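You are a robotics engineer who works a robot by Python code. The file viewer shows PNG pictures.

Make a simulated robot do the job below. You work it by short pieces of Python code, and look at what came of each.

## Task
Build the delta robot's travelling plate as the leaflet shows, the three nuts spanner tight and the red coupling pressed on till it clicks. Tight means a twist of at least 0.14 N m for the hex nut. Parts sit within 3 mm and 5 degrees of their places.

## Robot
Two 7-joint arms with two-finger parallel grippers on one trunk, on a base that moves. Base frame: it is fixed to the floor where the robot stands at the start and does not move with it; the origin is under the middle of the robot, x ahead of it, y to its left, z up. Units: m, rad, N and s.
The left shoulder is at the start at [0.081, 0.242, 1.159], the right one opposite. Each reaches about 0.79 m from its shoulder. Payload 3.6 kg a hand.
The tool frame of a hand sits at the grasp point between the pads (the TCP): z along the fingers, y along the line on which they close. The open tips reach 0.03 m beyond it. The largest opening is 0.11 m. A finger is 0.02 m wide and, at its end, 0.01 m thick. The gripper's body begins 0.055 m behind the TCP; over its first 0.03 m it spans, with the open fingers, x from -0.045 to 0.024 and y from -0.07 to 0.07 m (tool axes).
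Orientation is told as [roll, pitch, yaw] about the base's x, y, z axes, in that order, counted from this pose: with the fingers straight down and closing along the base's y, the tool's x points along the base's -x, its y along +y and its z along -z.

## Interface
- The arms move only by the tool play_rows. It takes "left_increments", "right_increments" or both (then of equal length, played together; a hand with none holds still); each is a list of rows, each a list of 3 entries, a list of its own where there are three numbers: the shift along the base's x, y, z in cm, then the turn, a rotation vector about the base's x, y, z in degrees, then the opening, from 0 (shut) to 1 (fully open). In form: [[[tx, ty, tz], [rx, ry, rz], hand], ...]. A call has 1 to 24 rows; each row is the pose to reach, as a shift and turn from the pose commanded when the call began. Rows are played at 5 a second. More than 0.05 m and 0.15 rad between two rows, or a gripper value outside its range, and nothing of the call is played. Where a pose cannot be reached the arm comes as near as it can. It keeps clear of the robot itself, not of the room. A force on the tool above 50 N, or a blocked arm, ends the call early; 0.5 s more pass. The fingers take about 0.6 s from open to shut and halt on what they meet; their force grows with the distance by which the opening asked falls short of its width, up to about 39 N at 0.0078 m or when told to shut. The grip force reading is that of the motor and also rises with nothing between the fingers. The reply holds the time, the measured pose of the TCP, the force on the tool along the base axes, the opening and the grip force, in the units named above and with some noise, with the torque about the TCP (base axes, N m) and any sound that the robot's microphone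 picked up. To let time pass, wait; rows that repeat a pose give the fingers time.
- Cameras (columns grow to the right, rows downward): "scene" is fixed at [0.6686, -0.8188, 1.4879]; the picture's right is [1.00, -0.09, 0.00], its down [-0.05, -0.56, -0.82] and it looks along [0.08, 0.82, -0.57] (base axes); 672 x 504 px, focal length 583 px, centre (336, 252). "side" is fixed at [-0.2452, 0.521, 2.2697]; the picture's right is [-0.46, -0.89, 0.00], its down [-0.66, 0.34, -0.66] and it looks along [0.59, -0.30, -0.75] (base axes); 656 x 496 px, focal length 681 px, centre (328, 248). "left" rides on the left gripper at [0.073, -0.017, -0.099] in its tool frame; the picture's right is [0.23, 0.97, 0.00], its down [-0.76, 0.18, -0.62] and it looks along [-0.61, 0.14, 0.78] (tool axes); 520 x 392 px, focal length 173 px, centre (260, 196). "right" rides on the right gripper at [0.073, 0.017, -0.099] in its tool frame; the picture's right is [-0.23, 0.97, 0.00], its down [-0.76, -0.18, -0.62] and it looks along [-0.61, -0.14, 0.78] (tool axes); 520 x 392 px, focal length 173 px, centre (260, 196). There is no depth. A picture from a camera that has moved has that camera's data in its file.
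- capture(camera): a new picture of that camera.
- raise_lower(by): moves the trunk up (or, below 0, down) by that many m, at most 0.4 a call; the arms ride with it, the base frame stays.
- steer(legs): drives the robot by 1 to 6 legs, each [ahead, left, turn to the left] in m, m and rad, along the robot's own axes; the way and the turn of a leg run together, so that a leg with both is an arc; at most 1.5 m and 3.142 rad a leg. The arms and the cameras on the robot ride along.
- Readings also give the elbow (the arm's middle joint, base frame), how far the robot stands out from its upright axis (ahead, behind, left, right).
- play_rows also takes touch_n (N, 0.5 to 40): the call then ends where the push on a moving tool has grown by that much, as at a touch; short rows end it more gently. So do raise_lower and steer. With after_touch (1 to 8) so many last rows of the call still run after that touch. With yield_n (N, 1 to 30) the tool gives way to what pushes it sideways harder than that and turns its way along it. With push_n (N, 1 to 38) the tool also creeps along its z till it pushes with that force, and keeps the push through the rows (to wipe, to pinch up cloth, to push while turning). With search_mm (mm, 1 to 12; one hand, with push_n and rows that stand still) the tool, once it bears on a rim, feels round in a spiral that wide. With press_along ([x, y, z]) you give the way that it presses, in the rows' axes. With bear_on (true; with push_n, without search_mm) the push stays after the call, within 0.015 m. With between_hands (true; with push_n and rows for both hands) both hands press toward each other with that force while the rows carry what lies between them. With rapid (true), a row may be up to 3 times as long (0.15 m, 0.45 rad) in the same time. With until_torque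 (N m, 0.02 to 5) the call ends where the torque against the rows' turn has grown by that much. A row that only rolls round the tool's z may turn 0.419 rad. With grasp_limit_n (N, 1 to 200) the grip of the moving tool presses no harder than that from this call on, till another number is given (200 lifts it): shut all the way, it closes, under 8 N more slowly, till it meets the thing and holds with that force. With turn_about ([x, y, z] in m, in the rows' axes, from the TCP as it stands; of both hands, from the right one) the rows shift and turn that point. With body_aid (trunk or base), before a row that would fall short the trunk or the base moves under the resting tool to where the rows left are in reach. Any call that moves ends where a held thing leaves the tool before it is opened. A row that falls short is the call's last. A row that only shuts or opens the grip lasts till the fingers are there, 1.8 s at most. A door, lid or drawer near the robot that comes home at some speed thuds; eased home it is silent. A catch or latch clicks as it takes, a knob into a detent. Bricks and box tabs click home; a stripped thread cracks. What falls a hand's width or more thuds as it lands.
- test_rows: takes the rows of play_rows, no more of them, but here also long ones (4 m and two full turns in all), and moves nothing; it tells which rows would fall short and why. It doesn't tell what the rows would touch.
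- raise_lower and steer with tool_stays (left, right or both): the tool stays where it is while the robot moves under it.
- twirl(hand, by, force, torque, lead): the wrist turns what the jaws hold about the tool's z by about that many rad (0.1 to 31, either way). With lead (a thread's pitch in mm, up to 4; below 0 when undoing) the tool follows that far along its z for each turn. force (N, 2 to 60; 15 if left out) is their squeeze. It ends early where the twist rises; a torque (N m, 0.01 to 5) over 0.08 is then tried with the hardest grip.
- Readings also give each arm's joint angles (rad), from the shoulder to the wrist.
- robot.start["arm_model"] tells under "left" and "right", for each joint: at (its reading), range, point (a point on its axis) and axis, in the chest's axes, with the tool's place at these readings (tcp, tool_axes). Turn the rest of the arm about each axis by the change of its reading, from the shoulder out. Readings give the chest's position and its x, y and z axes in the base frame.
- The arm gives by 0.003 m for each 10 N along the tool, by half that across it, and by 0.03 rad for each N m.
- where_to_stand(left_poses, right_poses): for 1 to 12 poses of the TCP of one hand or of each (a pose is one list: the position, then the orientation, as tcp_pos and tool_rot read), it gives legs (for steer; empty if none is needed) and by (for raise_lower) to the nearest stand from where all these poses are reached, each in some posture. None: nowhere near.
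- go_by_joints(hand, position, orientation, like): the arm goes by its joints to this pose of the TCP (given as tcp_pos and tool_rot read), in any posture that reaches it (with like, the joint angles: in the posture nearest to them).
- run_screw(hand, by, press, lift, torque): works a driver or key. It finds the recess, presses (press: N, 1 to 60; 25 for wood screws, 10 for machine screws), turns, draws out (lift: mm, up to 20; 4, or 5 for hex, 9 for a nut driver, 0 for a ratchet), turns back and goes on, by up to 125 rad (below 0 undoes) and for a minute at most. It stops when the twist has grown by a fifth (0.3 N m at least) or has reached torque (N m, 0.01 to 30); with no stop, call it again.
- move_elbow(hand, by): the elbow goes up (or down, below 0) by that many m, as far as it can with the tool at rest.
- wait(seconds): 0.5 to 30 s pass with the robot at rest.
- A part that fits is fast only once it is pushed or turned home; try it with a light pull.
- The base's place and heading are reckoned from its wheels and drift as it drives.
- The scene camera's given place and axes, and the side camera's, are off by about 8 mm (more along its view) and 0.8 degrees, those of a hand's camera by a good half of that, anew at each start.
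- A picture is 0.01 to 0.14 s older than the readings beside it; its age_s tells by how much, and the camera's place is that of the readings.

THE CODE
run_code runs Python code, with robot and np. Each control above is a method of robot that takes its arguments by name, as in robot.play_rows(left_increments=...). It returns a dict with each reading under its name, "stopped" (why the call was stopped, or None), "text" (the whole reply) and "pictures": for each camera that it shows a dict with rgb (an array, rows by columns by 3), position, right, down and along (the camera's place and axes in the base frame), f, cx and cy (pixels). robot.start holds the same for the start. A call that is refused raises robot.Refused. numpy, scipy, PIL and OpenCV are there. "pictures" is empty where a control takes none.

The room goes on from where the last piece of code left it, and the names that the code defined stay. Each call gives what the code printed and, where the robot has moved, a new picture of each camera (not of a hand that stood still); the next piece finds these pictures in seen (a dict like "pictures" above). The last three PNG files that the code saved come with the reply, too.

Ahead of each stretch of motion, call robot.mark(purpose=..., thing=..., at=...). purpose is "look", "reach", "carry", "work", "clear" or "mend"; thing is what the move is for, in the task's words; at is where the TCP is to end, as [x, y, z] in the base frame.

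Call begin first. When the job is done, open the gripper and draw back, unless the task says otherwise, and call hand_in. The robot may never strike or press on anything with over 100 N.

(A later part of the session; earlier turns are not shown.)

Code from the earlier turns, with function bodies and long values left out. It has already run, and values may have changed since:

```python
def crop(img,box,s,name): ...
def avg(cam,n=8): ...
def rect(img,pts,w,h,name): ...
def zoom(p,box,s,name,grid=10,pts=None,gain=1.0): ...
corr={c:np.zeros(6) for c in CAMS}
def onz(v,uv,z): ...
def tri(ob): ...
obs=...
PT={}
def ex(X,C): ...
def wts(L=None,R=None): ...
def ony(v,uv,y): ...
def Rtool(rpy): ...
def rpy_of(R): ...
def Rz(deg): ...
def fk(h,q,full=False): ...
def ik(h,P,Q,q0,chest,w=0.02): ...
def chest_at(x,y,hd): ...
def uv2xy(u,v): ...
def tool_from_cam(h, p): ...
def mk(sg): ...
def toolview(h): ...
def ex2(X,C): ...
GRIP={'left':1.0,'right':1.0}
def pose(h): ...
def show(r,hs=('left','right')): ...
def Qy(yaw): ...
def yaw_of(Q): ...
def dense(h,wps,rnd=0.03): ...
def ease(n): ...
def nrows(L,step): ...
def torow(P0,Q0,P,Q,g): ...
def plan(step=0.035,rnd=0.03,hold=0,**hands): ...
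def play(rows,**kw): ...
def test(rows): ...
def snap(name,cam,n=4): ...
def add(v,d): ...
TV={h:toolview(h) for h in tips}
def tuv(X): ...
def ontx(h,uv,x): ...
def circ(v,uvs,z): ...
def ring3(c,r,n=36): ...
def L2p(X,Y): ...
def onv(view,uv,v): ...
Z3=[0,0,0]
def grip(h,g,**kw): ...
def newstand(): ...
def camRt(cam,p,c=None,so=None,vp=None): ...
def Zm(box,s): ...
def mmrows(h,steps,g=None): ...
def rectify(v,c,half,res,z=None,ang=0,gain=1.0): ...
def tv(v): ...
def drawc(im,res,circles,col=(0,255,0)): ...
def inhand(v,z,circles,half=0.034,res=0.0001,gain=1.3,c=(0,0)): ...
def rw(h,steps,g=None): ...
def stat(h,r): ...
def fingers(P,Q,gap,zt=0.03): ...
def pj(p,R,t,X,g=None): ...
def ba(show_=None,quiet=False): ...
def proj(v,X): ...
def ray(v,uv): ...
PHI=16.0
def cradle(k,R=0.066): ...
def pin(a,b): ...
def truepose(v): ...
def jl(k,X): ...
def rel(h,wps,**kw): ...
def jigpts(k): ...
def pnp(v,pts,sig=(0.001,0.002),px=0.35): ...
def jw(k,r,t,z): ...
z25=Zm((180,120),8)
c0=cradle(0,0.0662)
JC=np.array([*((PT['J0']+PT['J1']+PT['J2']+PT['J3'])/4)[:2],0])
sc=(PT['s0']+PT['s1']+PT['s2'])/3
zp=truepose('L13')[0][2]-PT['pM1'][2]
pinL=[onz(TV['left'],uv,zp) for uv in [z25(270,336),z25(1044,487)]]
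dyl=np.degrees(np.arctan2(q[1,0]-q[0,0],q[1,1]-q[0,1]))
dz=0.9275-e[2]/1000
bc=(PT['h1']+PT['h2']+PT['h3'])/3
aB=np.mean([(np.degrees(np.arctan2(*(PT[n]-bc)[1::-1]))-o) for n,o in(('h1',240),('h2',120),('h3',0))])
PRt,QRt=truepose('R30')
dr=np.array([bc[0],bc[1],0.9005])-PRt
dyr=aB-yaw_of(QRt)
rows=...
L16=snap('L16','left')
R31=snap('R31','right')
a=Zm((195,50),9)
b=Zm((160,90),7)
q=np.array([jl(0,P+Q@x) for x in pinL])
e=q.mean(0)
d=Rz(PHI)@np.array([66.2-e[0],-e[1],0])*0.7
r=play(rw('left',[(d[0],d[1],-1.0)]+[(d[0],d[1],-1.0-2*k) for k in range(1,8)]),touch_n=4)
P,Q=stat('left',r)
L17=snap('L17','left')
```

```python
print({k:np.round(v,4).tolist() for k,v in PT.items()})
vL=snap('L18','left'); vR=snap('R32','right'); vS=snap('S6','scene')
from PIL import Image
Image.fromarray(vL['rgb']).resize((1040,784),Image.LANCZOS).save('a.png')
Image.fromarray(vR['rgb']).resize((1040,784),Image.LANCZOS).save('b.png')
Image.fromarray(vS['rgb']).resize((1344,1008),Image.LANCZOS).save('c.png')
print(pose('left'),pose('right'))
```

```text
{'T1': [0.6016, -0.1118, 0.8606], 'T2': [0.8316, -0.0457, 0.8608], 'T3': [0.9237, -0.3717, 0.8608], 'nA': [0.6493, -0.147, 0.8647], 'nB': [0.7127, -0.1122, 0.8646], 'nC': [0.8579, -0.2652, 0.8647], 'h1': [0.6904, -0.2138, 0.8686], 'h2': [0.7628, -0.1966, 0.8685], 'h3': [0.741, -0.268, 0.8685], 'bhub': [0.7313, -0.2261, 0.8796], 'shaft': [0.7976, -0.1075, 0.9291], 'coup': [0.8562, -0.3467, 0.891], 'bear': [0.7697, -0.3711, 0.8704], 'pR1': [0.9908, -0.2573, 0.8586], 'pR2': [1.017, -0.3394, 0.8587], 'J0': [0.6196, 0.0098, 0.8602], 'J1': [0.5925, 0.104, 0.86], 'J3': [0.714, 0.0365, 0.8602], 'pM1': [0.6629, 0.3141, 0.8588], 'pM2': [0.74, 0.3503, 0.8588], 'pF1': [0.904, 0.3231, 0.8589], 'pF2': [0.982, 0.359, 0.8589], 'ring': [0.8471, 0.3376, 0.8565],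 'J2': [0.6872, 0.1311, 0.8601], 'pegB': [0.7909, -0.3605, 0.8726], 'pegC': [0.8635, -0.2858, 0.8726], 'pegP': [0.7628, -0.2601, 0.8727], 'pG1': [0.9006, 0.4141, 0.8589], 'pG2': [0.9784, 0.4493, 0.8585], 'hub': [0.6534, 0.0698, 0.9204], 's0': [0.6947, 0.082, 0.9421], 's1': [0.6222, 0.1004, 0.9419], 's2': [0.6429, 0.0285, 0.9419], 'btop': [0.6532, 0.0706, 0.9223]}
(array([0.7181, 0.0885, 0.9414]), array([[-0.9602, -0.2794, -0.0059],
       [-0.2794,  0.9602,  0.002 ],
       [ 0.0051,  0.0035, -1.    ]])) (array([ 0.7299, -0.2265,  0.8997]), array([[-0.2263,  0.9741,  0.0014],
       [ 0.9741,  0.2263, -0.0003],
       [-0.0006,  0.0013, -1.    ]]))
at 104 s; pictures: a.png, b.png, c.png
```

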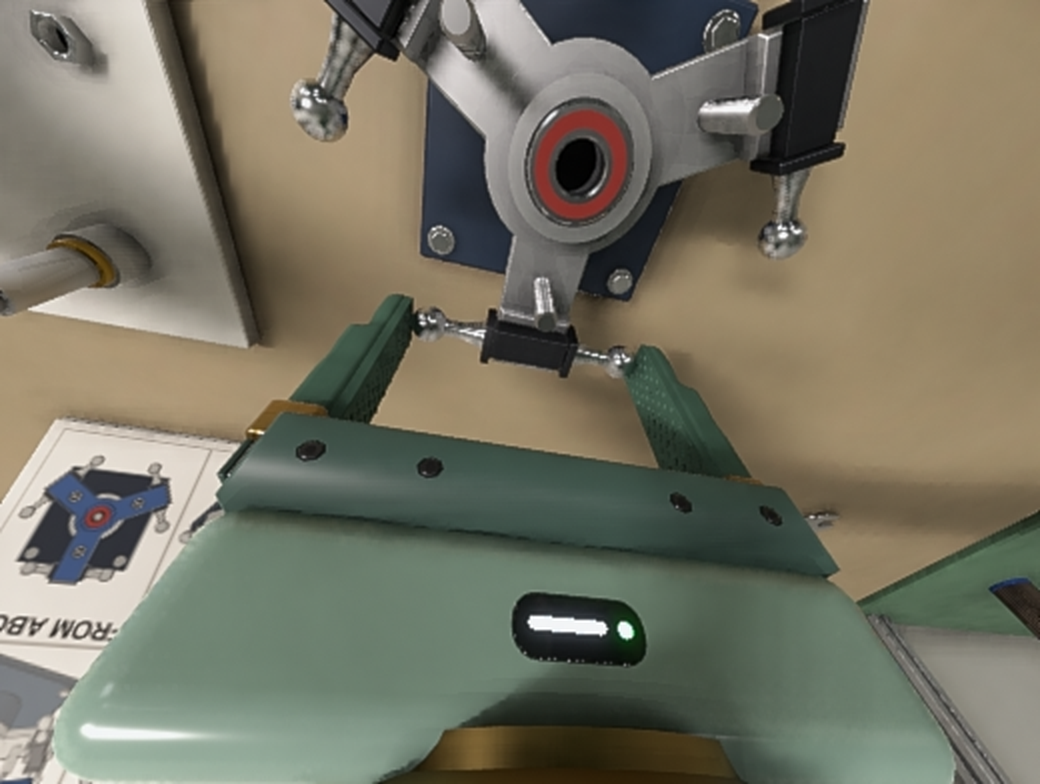

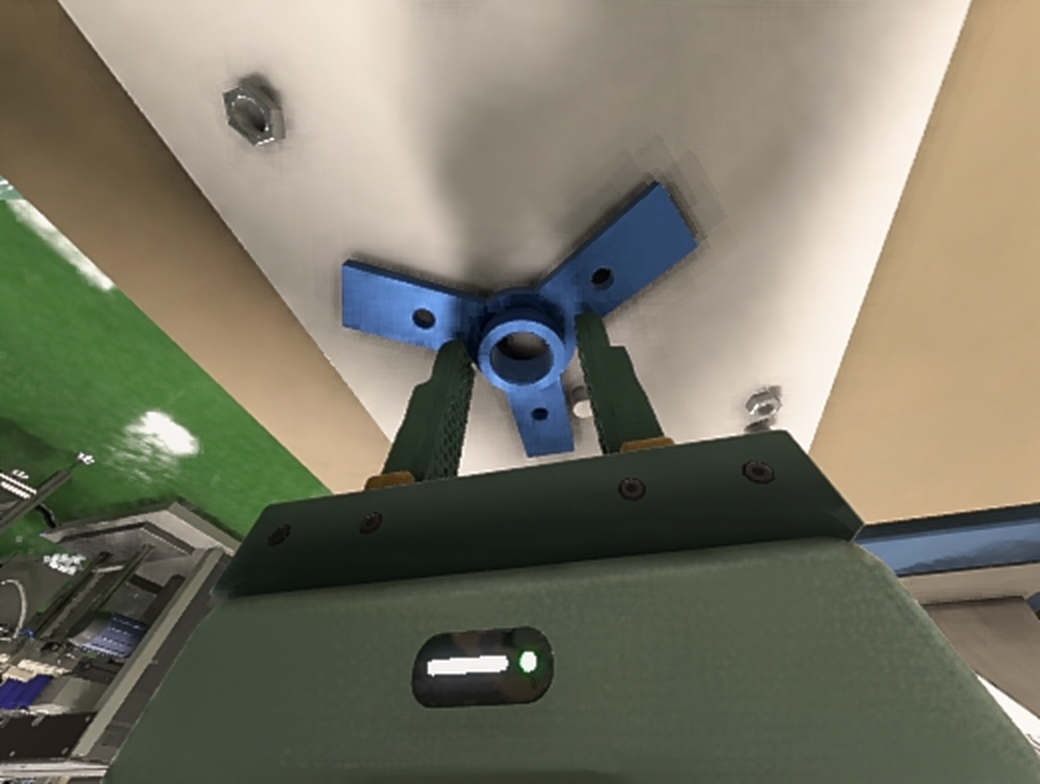

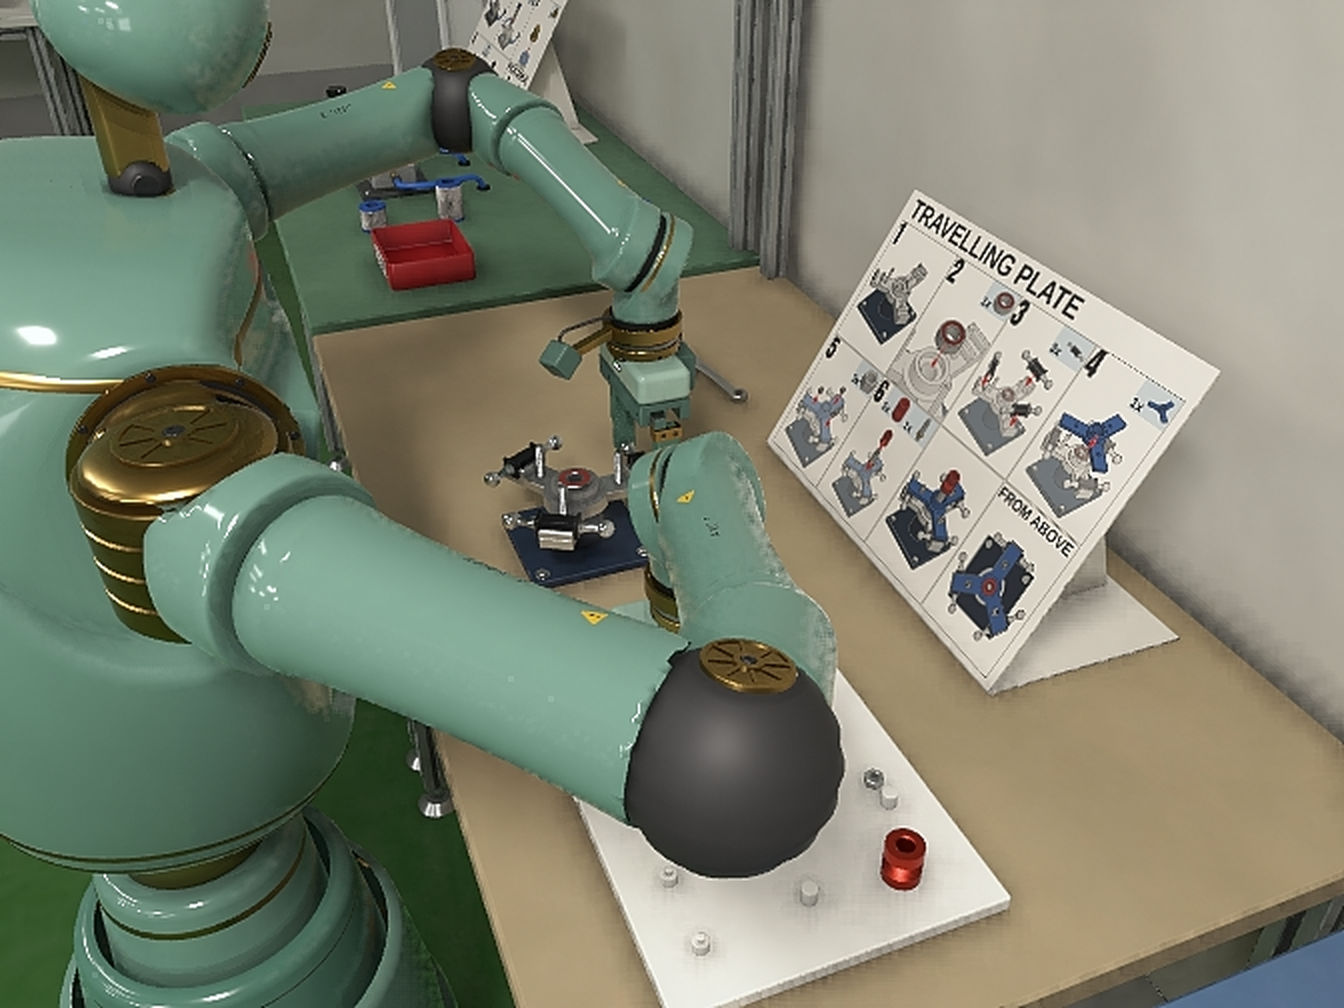

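```python
zoom(vL,(190,110,350,210),7,'a.png')
zoom(vR,(160,80,360,240),5,'b.png')
print(GRIP, corr)
```

```text
{'left': 0.0, 'right': 0.43} {'scene': array([-0.0061, -0.0035, -0.0209,  0.0097, -0.0077, -0.0038]), 'side': array([ 0.0018, -0.0007, -0.0132,  0.0034,  0.0027,  0.0049]), 'left': array([-0.0017,  0.0017, -0.0064,  0.0012, -0.0095,  0.0041]), 'right': array([-0.0003, -0.0021, -0.0043, -0.0071, -0.0031,  0.0004])}
at 104 s; pictures: a.png, b.png
```

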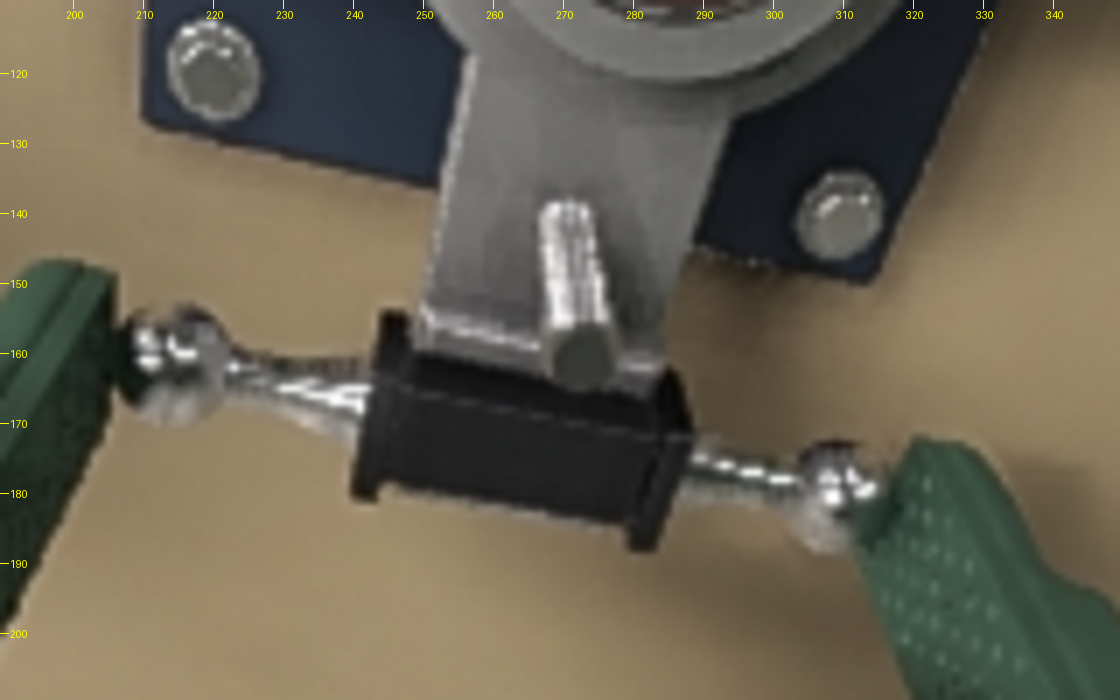

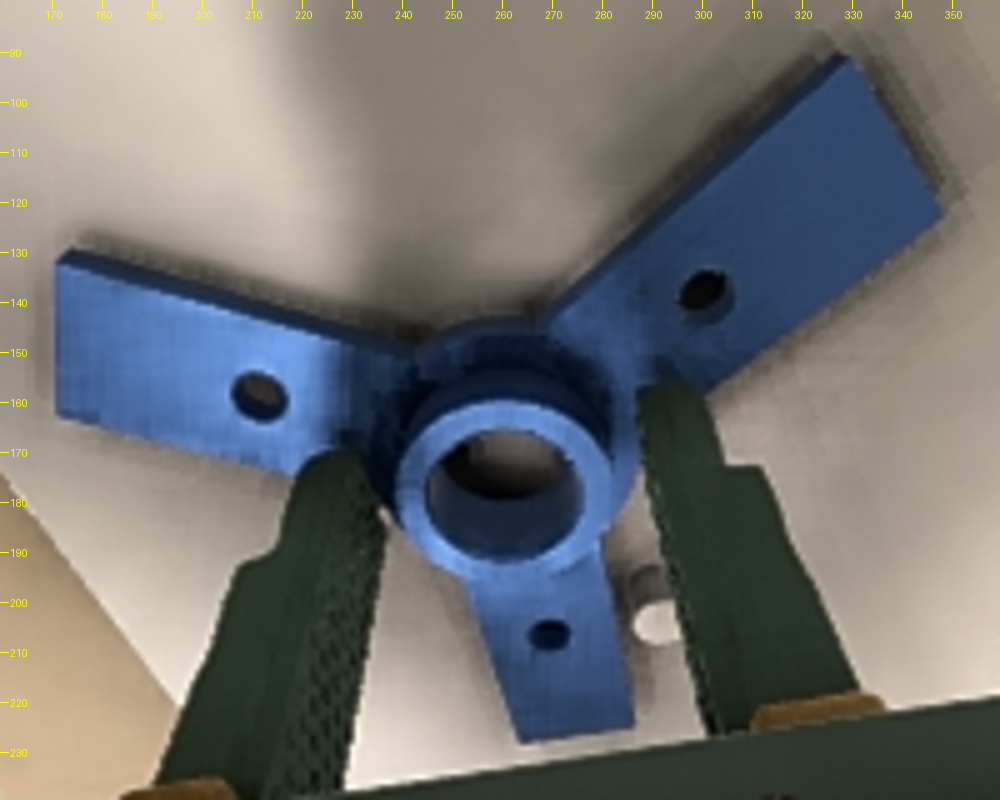

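```python
robot.mark(purpose='reach',thing='blue plate',at=[0.730,-0.2265,0.8996])
r=play({'left_increments':[[Z3,Z3,1.0]],'right_increments':[[Z3,Z3,0.0]]},grasp_limit_n=30)
vL=snap('L19','left'); vR=snap('R33','right')
zoom(vL,(190,110,350,210),6,'a.png')
zoom(vR,(160,80,360,240),5,'b.png')
```

```text
t 104.9 stopped None
  left [0.7191, 0.0886, 0.9422] [-0.1 -0.1 16. ] F [0.1, -0.1, 0.1] T [0.01, -0.03, 0.01] gap 0.1099 0.0 q [ 1.9   0.4  -1.84  1.83  2.13 -1.59  1.83]
  right [0.7316, -0.2262, 0.8993] [ -0.1   0.1 -76.7] F [0.7, 0.2, 1.1] T [0.02, 0.0, -0.03] gap 0.0355 27.1 q [ 1.76  1.04 -1.85  2.31 -2.24  1.64 -0.69]
  | left joints allow a turn about the tool's z of: [5.411, -1.745]
  | right joints allow a turn about the tool's z of: [4.189, -2.443]
at 105 s; pictures: scene, right, left, side, a.png, b.png
```

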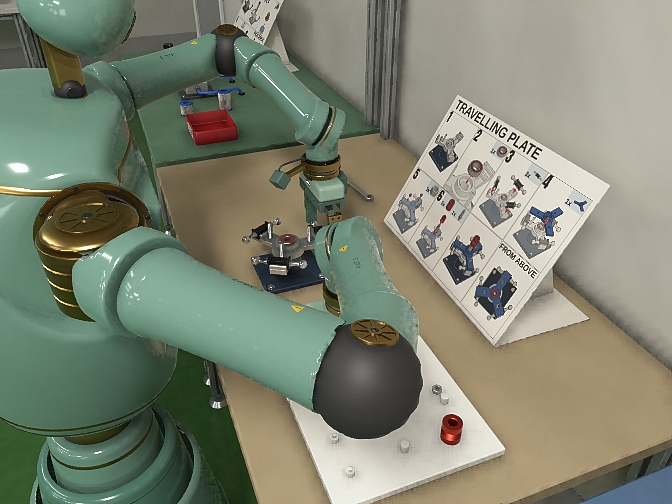

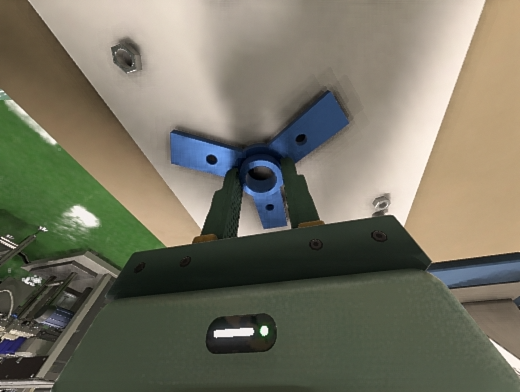

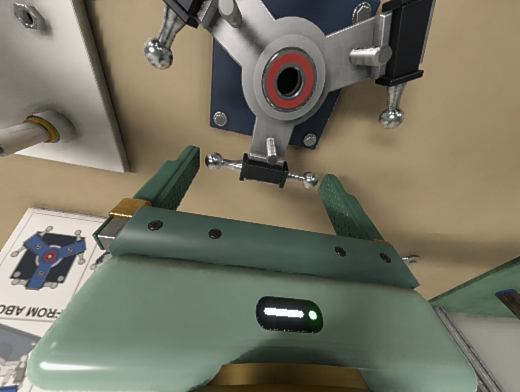

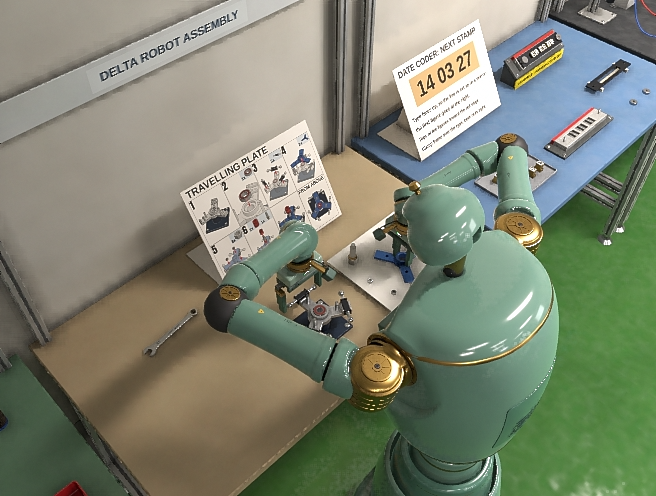

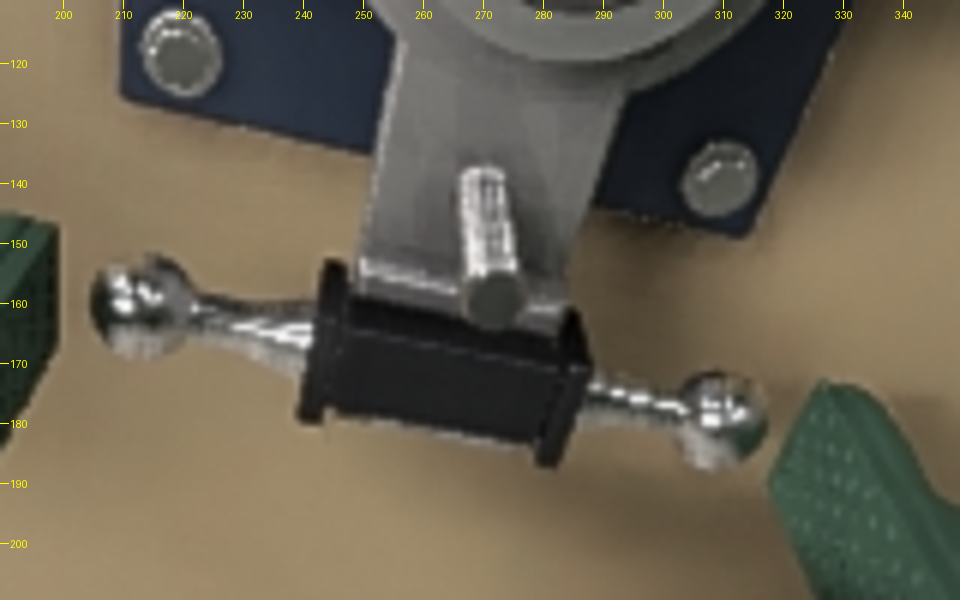

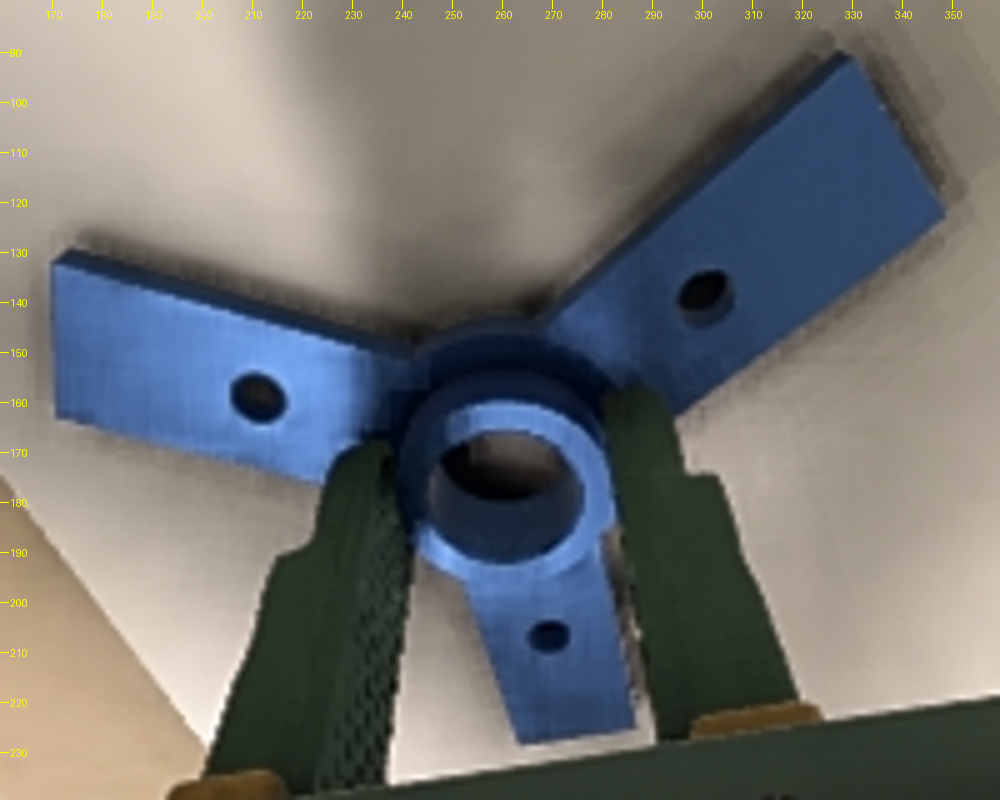

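```python
PL,QL=pose('left'); PR,QR=pose('right')
hd=np.array([np.cos(np.radians(115.5)),np.sin(np.radians(115.5)),0])
SG=PT['ring']+0.065*hd; print(SG)
rows=plan(left=[(PL+[0,0,0.06],16,1.0),(PL+[0.015,0.05,0.075],30,0.9),([SG[0],SG[1],0.975],115.5,0.4)],
          right=[(PR+[0,0,0.05],None,0),(PR+[-0.01,0.03,0.115],-80,0),([JC[0],JC[1]-0.04,1.015],-101,0),([JC[0],JC[1],0.996],-104,0)],step=0.035,rnd=0.025)
test(rows)
for a,b in zip(rows['left_increments'],rows['right_increments']): print(np.round(PL+np.array(a[0])/100,3),np.round(a[1],1),round(a[2],2),'|',np.round(PR+np.array(b[0])/100,3),np.round(b[1],1))
```

```text
[0.8192 0.3963 0.8565]
19 rows: every row is in reach
[0.719 0.089 0.957] [-0.   0.  -0.1] 1.0 | [ 0.73  -0.226  0.909] [-0. -0. -0.]
[0.719 0.09  0.984] [-0.   0.1 -0.2] 1.0 | [ 0.73  -0.226  0.928] [-0. -0. -0.]
[0.722 0.101 1.005] [-0.   0.2  2.7] 0.98 | [ 0.729 -0.223  0.951] [ 0.   0.  -0.1]
[0.729 0.123 1.014] [-0.   0.2  9.3] 0.93 | [ 0.727 -0.215  0.973] [ 0.   0.  -1.1]
[0.736 0.145 1.017] [-0.   0.2 15.8] 0.89 | [ 0.723 -0.205  0.994] [ 0.   0.  -2.1]
[0.743 0.165 1.014] [-0.   0.2 22.4] 0.85 | [ 0.719 -0.191  1.009] [ 0.   0.  -3.2]
[0.749 0.185 1.011] [-0.1  0.2 28.9] 0.81 | [ 0.713 -0.172  1.014] [ 0.   0.  -5.3]
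[0.756 0.205 1.007] [-0.1  0.2 35.5] 0.77 | [ 0.706 -0.149  1.015] [ 0.   0.  -7.4]
[0.762 0.225 1.004] [-0.1  0.2 42.1] 0.73 | [ 0.7   -0.126  1.015] [ 0.   0.  -9.6]
[0.769 0.244 1.001] [-0.1  0.1 48.6] 0.7 | [ 0.693 -0.103  1.015] [  0.    0.  -11.7]
[0.775 0.264 0.997] [-0.1  0.1 55.2] 0.66 | [ 0.686 -0.081  1.015] [  0.    0.  -13.8]
[0.782 0.284 0.994] [-0.1  0.1 61.7] 0.62 | [ 0.679 -0.058  1.015] [  0.    0.  -15.9]
[0.788 0.303 0.991] [-0.1  0.1 68.3] 0.58 | [ 0.673 -0.035  1.015] [  0.   0. -18.]
[0.795 0.323 0.987] [-0.1  0.1 74.9] 0.54 | [ 0.666 -0.012  1.015] [  0.    0.  -20.1]
[0.801 0.343 0.984] [-0.1  0.1 81.4] 0.5 | [0.659 0.011 1.015] [  0.    0.  -22.3]
[0.808 0.363 0.981] [-0.1  0.1 88. ] 0.47 | [0.655 0.033 1.011] [  0.    0.  -24.3]
[0.814 0.379 0.978] [-0.1  0.1 93.6] 0.43 | [0.653 0.052 1.005] [  0.    0.  -25.7]
[0.817 0.391 0.976] [-0.1  0.1 97.4] 0.41 | [0.653 0.064 0.999] [  0.    0.  -26.6]
[0.819 0.396 0.975] [-0.1  0.1 99.2] 0.4 | [0.653 0.07  0.996] [  0.    0.  -27.1]
at 105 s; pictures: scene, side
```

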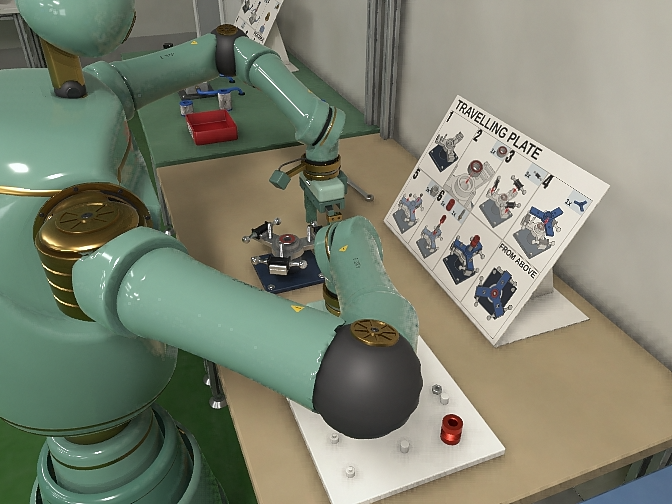

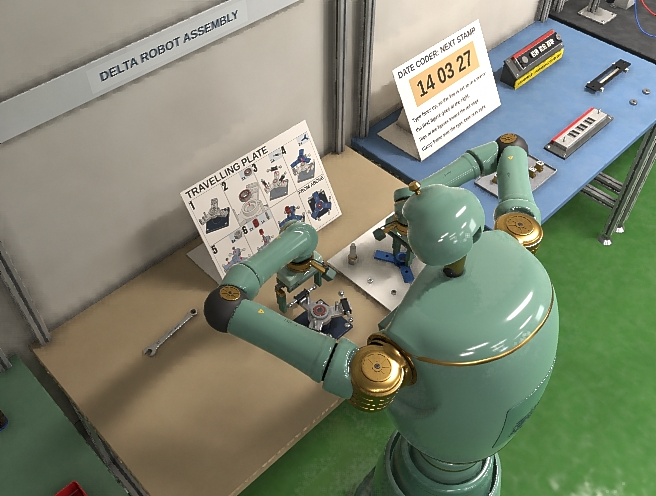

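```python
robot.mark(purpose='carry',thing='blue plate',at=[JC[0],JC[1],0.996])
r=play(rows)
vL=snap('L20','left'); vR=snap('R34','right')
Image.fromarray(vL['rgb']).resize((1040,784),Image.LANCZOS).save('a.png')
zoom(vR,(150,70,370,250),5,'b.png',pts=[proj('R34',PT[k]) for k in ['s0','s1','s2','J0','J1','J2','J3']])
print(pose('right'))
```

```text
t 109.8 stopped None
  left [0.8194, 0.3956, 0.9745] [  0.2   0.3 115.5] F [0.0, 0.7, 0.2] T [-0.01, -0.01, 0.02] gap 0.0439 0.0 q [ 1.94  0.51 -2.07  0.84  2.49 -1.68  2.45]
  right [0.6556, 0.0705, 0.9956] [   0.2    0.1 -103.9] F [-0.7, 0.3, -0.6] T [0.0, 0.0, 0.01] gap 0.0355 27.5 q [ 1.85  0.02 -1.58  1.71 -2.07  1.87  0.08]
  | left joints allow a turn about the tool's z of: [5.76, -0.698]
  | right joints allow a turn about the tool's z of: [3.316, -3.142]
(array([0.6541, 0.0708, 0.9974]), array([[ 0.2445,  0.9696,  0.0056],
       [ 0.9697, -0.2445, -0.0006],
       [ 0.0008,  0.0056, -1.    ]]))
at 110 s; pictures: scene, right, left, side, a.png, b.png
```

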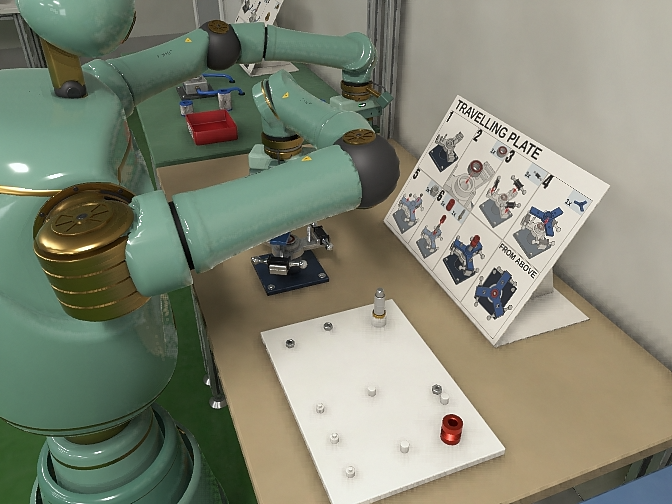

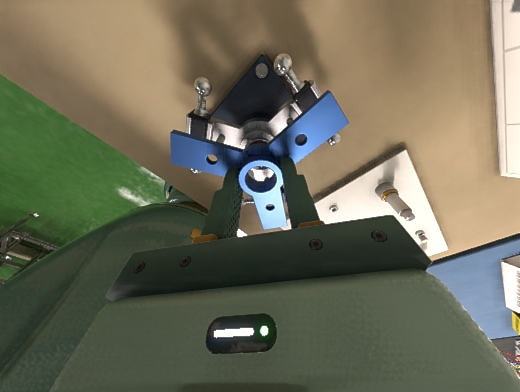

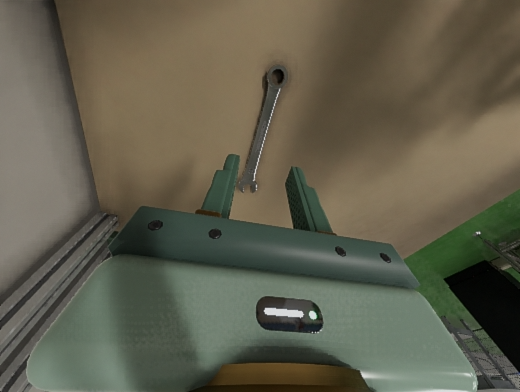

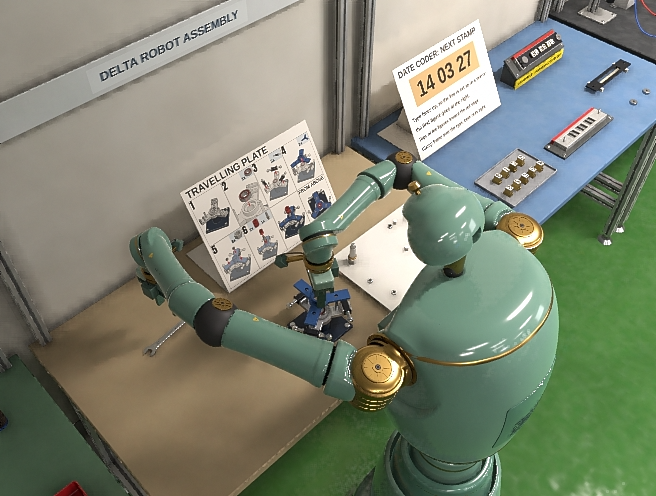

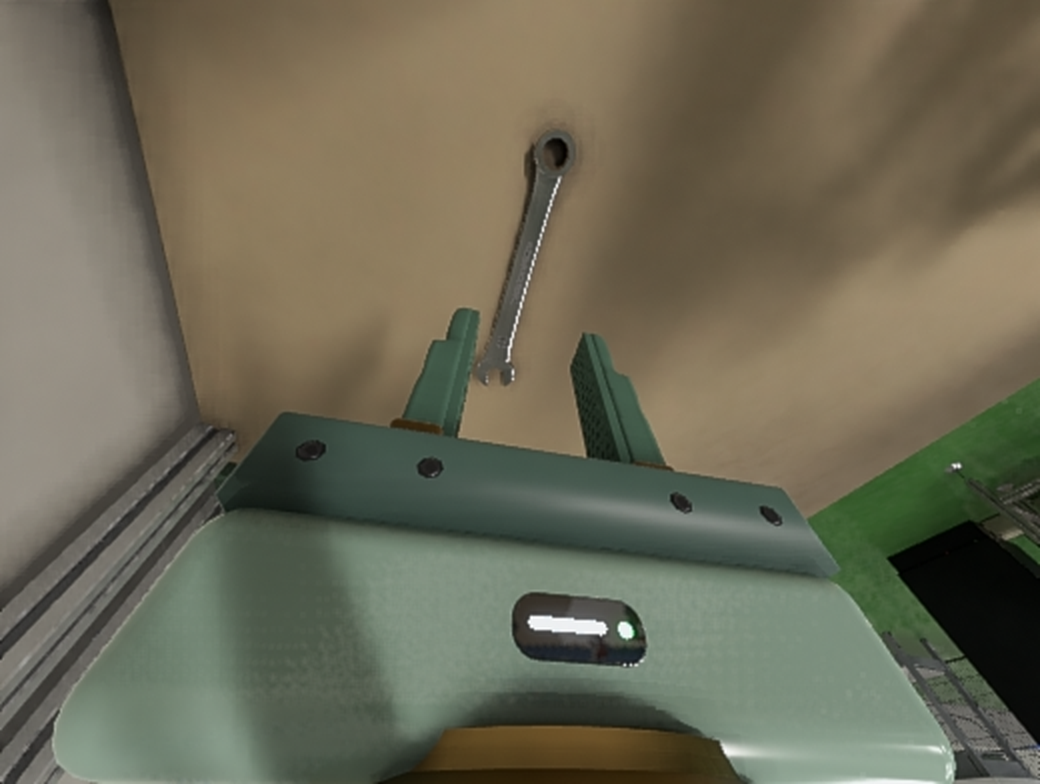

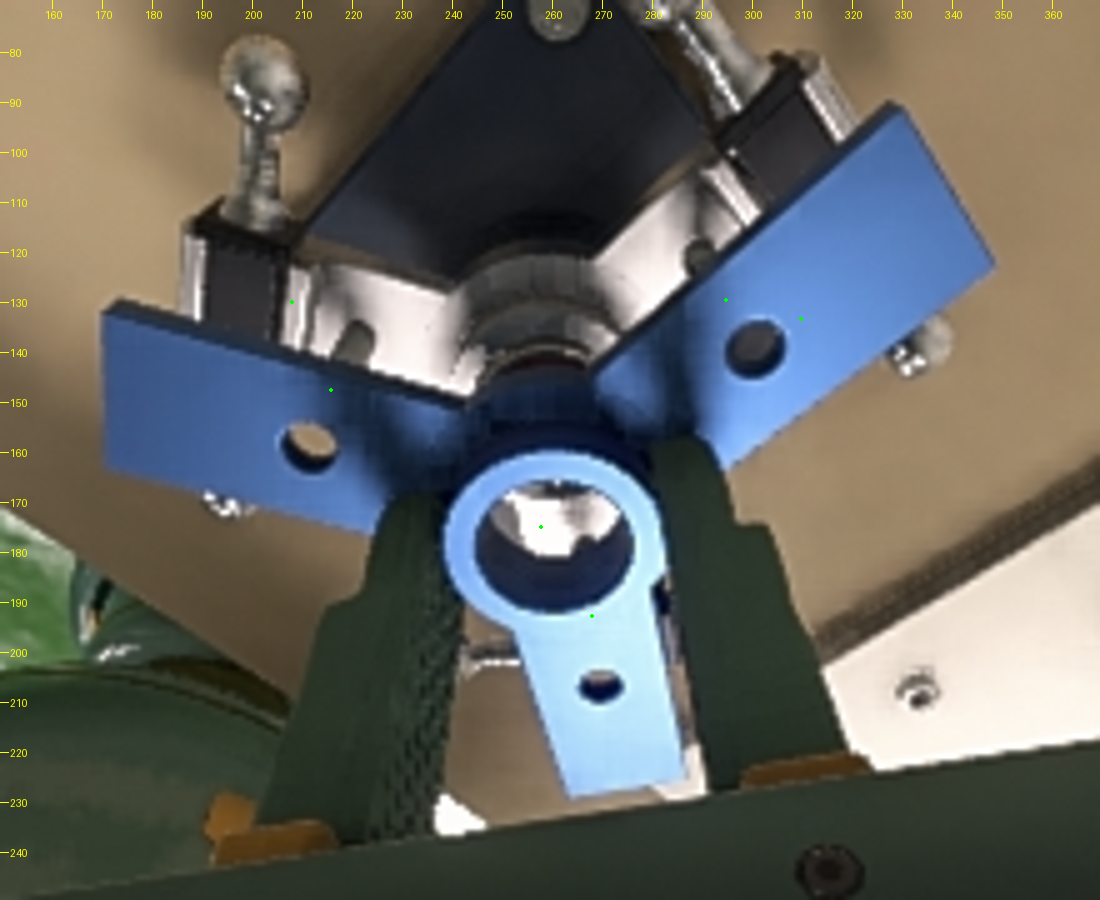

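```python
names=['J2','nB','nA','nC','shaft','T2','pegC']
pts=[proj('R34',PT[k]) for k in names]; print(dict(zip(names,np.round(pts,1).tolist())))
base=[]
for k in range(3):
    s=PT['s%d'%k].copy(); s[2]=0.911
    base+=list(proj('R34',ring3(s,0.004)))[::6]
jp=list(proj('R34',jigpts(0)))+list(proj('R34',jigpts(1)))
zoom(vR,(180,45,330,165),8,'a.png',pts=pts+jp+base,gain=1.3)
zoom(vR,(180,45,330,165),8,'b.png',gain=1.3)
zoom(vR,(310,135,450,260),8,'c.png',pts=pts)
print(obs['s0'],obs['s1'],obs['s2'],obs['J2'],obs['T2'],obs['shaft'],obs['nB'])
```

```text
{'J2': [261.1, 68.3], 'nB': [333.5, 206.8], 'nA': [305.9, 228.5], 'nC': [419.7, 231.2], 'shaft': [410.1, 215.3], 'T2': [405.9, 146.8], 'pegC': [424.9, 239.1]}
{'R15': (282.25, 220.5), 'R27': (290.96153846153845, 21.346153846153847), 'L15': (268.95454545454544, 145.3181818181818)} {'R8': (288.88461538461536, 122.57692307692308), 'R15': (293.625, 140.25), 'L9': (258.3333333333333, 190.0), 'R23': (294.11538461538464, 138.8846153846154), 'R27': (165.26923076923077, 60.42307692307692), 'L15': (350.4090909090909, 63.13636363636363)} {'R8': (214.73076923076923, 162.8846153846154), 'R15': (205.125, 185.75), 'R27': (252.625, 148.125), 'L15': (233.6818181818182, 29.136363636363637)} {'L1': (292.3, 67.5), 'L0': (208.2, 186.2), 'L8': (90.9, 234.1), 'D4': (292.1, 323.8), 'R8': (309.5, 147.65384615384616), 'R15': (314.625, 159.75), 'L15': (302.5909090909091, 132.77272727272728)} {'S0': (391.2, 298.5), 'D0': (326.4, 261), 'R0': (316.8, 212.4), 'L1': (206.3, 131.5), 'R1': (388.8, 103.7), 'R7': (344.5, 131.9), 'R27': (441.5, 101.5)} {'S0': (379.2, 289.8), 'D0': (352.5, 243.9), 'R0': (301.7, 223.5), 'R1': (375.3, 103.2), 'R7': (317.7, 116.9), 'R27': (448.8333333333333, 190.66666666666669)} {'S0': (327.5, 325.9), 'D0': (369.4, 280.6), 'R0':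 (293.9, 190.4), 'L0': (121.9, 179.7), 'R1': (358.8, 50.2), 'L1': (166, 65.7), 'L2': (23.3, 259.4), 'R8': (159.65384615384616, 194.1153846153846)}
at 110 s; pictures: a.png, b.png, c.png
```

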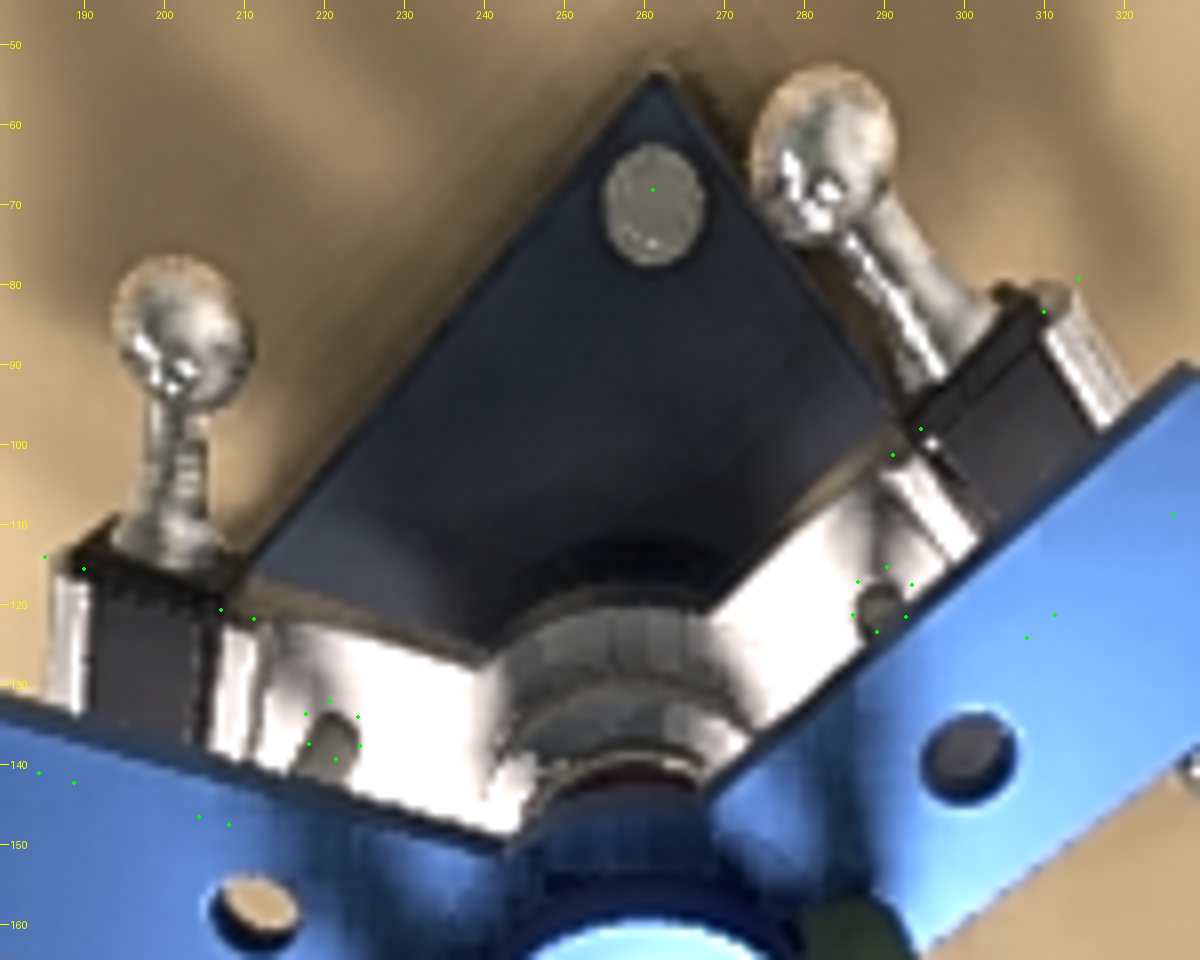

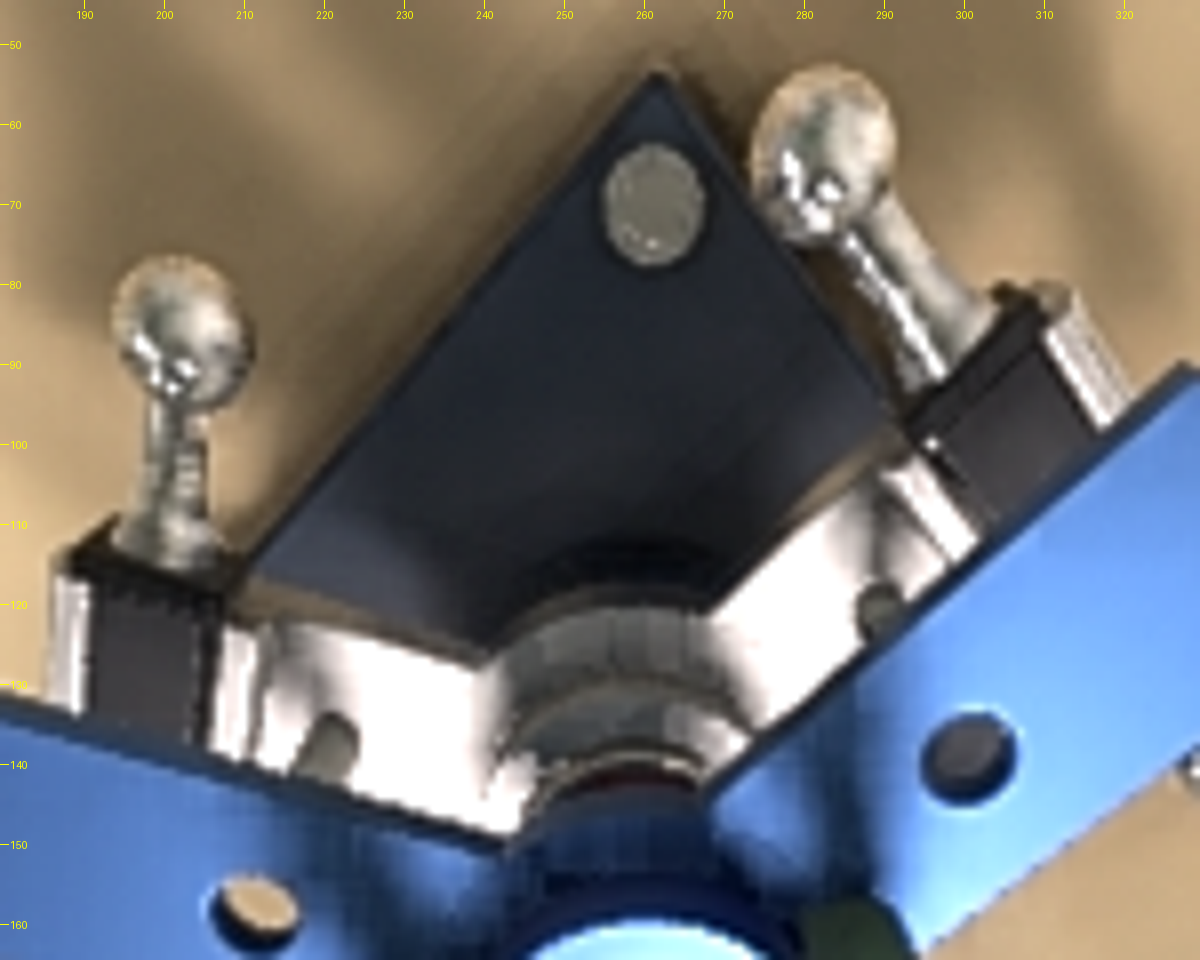

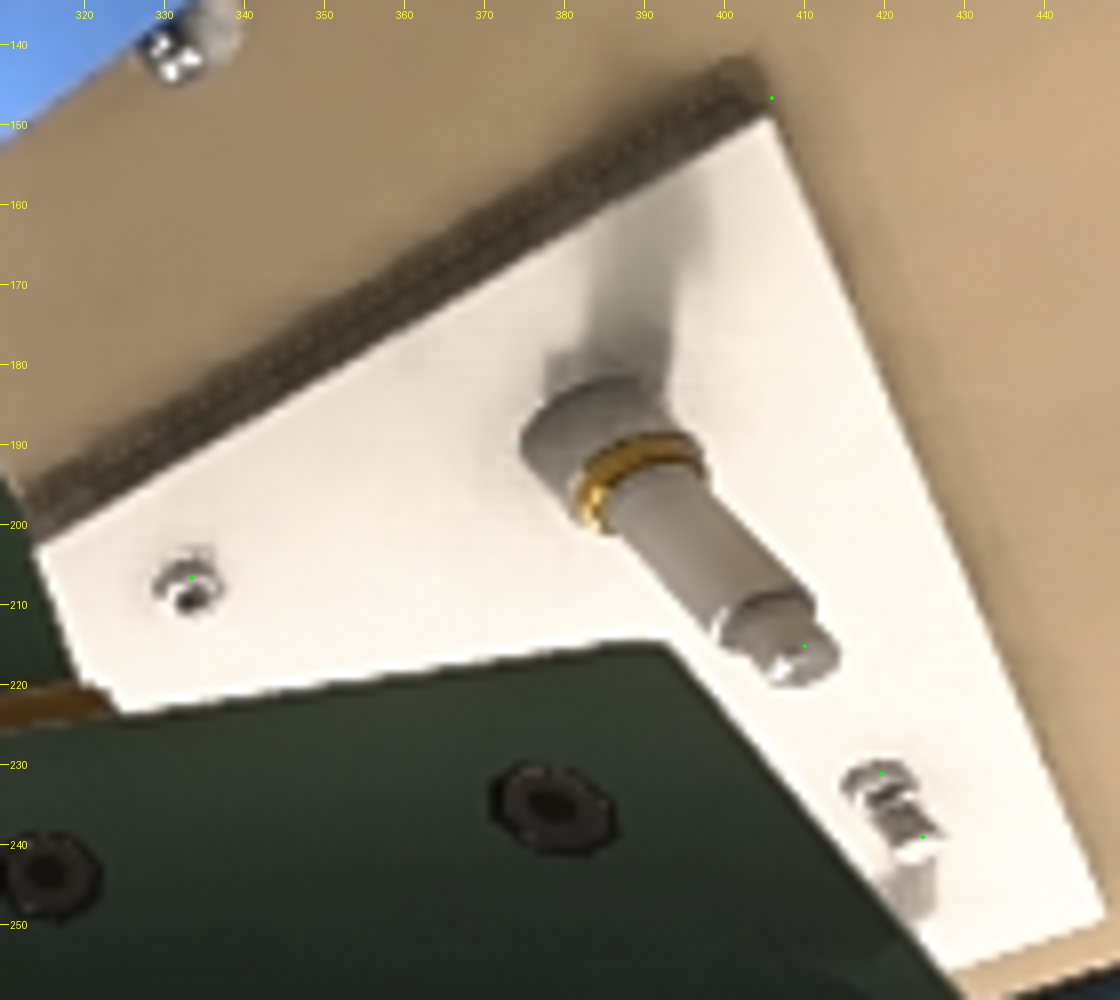

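```python
b0=PT['s0'].copy(); b0[2]=0.911; b1=PT['s1'].copy(); b1[2]=0.911
P,Q=pnp('R34',[('J2',(261.1,70.0)),('T2',(405.6,148.9)),('nB',(333.2,208.7)),('shaft',(408.9,216.7)),('T3',(447.6,249.0)),('pegC',(424.0,240.6)),(b1,(221.0,137.0)),(b0,(289.7,121.0))])
print(P,np.degrees(rpy_of(Q)))
# in-hand holes
Hpx={'h1':(211.3,158.8),'h2':(300.5,139.0),'h3':(269.4,206.7)}
for z in (0.030,0.031,0.032):
    H={k:onz(tv('R34'),uv,z) for k,uv in Hpx.items()}; c=np.mean(list(H.values()),0)
    print(z,{k:np.round(v*1000,1).tolist() for k,v in H.items()},np.round(c*1000,1),[round(1000*np.linalg.norm(v-c),1) for v in H.values()])
H={k:onz(tv('R34'),uv,0.031) for k,uv in Hpx.items()}
for k,s in zip(['h2','h1','h3'],['s0','s1','s2']): print(k,s,np.round((P+Q@H[k]-PT[s])*1000,1))
print([round(1000*np.linalg.norm(PT[s][:2]-JC[:2]),1) for s in['s0','s1','s2']])
base=[]
for k in range(2):
    s=PT['s%d'%k].copy(); s[2]=0.911
    base+=list(proj('R34',ring3(s,0.0037)))[::3]
jp=list(proj('R34',jigpts(0)))+list(proj('R34',jigpts(1)))+list(proj('R34',ring3(JC+[0,0,0.9205],0.025)))
zoom(vR,(180,75,330,175),8,'a.png',pts=jp+base,gain=1.2)
zoom(vR,(195,120,315,220),9,'b.png',pts=list(Hpx.values()))
```

```text
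R34 vp [ 0.6  0.8 -0.5  2.3 -0.   3.3] res [[0.1, 0.0], [-0.2, -0.4], [-0.2, -0.7], [0.5, 0.2], [-0.2, 0.1], [0.2, -0.2], [0.0, 0.2], [-0.2, 0.2]]
[0.655  0.0718 0.9967] [   0.2925    0.1719 -103.9585]
0.03 {'h1': [21.4, -36.7, 30.0], 'h2': [21.6, 36.9, 30.0], 'h3': [-42.5, 0.1, 30.0]} [ 0.2  0.1 30. ] [np.float64(42.5), np.float64(42.6), np.float64(42.7)]
0.031 {'h1': [21.0, -37.1, 31.0], 'h2': [21.2, 37.1, 31.0], 'h3': [-43.4, -0.0, 31.0]} [-0.4 -0.  31. ] [np.float64(42.8), np.float64(42.9), np.float64(43.0)]
0.032 {'h1': [20.6, -37.5, 32.0], 'h2': [20.8, 37.2, 32.0], 'h3': [-44.3, -0.1, 32.0]} [-1.  -0.1 32. ] [np.float64(43.1), np.float64(43.2), np.float64(43.3)]
h2 s0 [ 1.6  1.5 23.8]
h1 s1 [ 2.   0.8 23.7]
h3 s2 [ 1.8  1.2 23.7]
[np.float64(43.0), np.float64(43.2), np.float64(43.1)]
at 110 s; pictures: a.png, b.png
```

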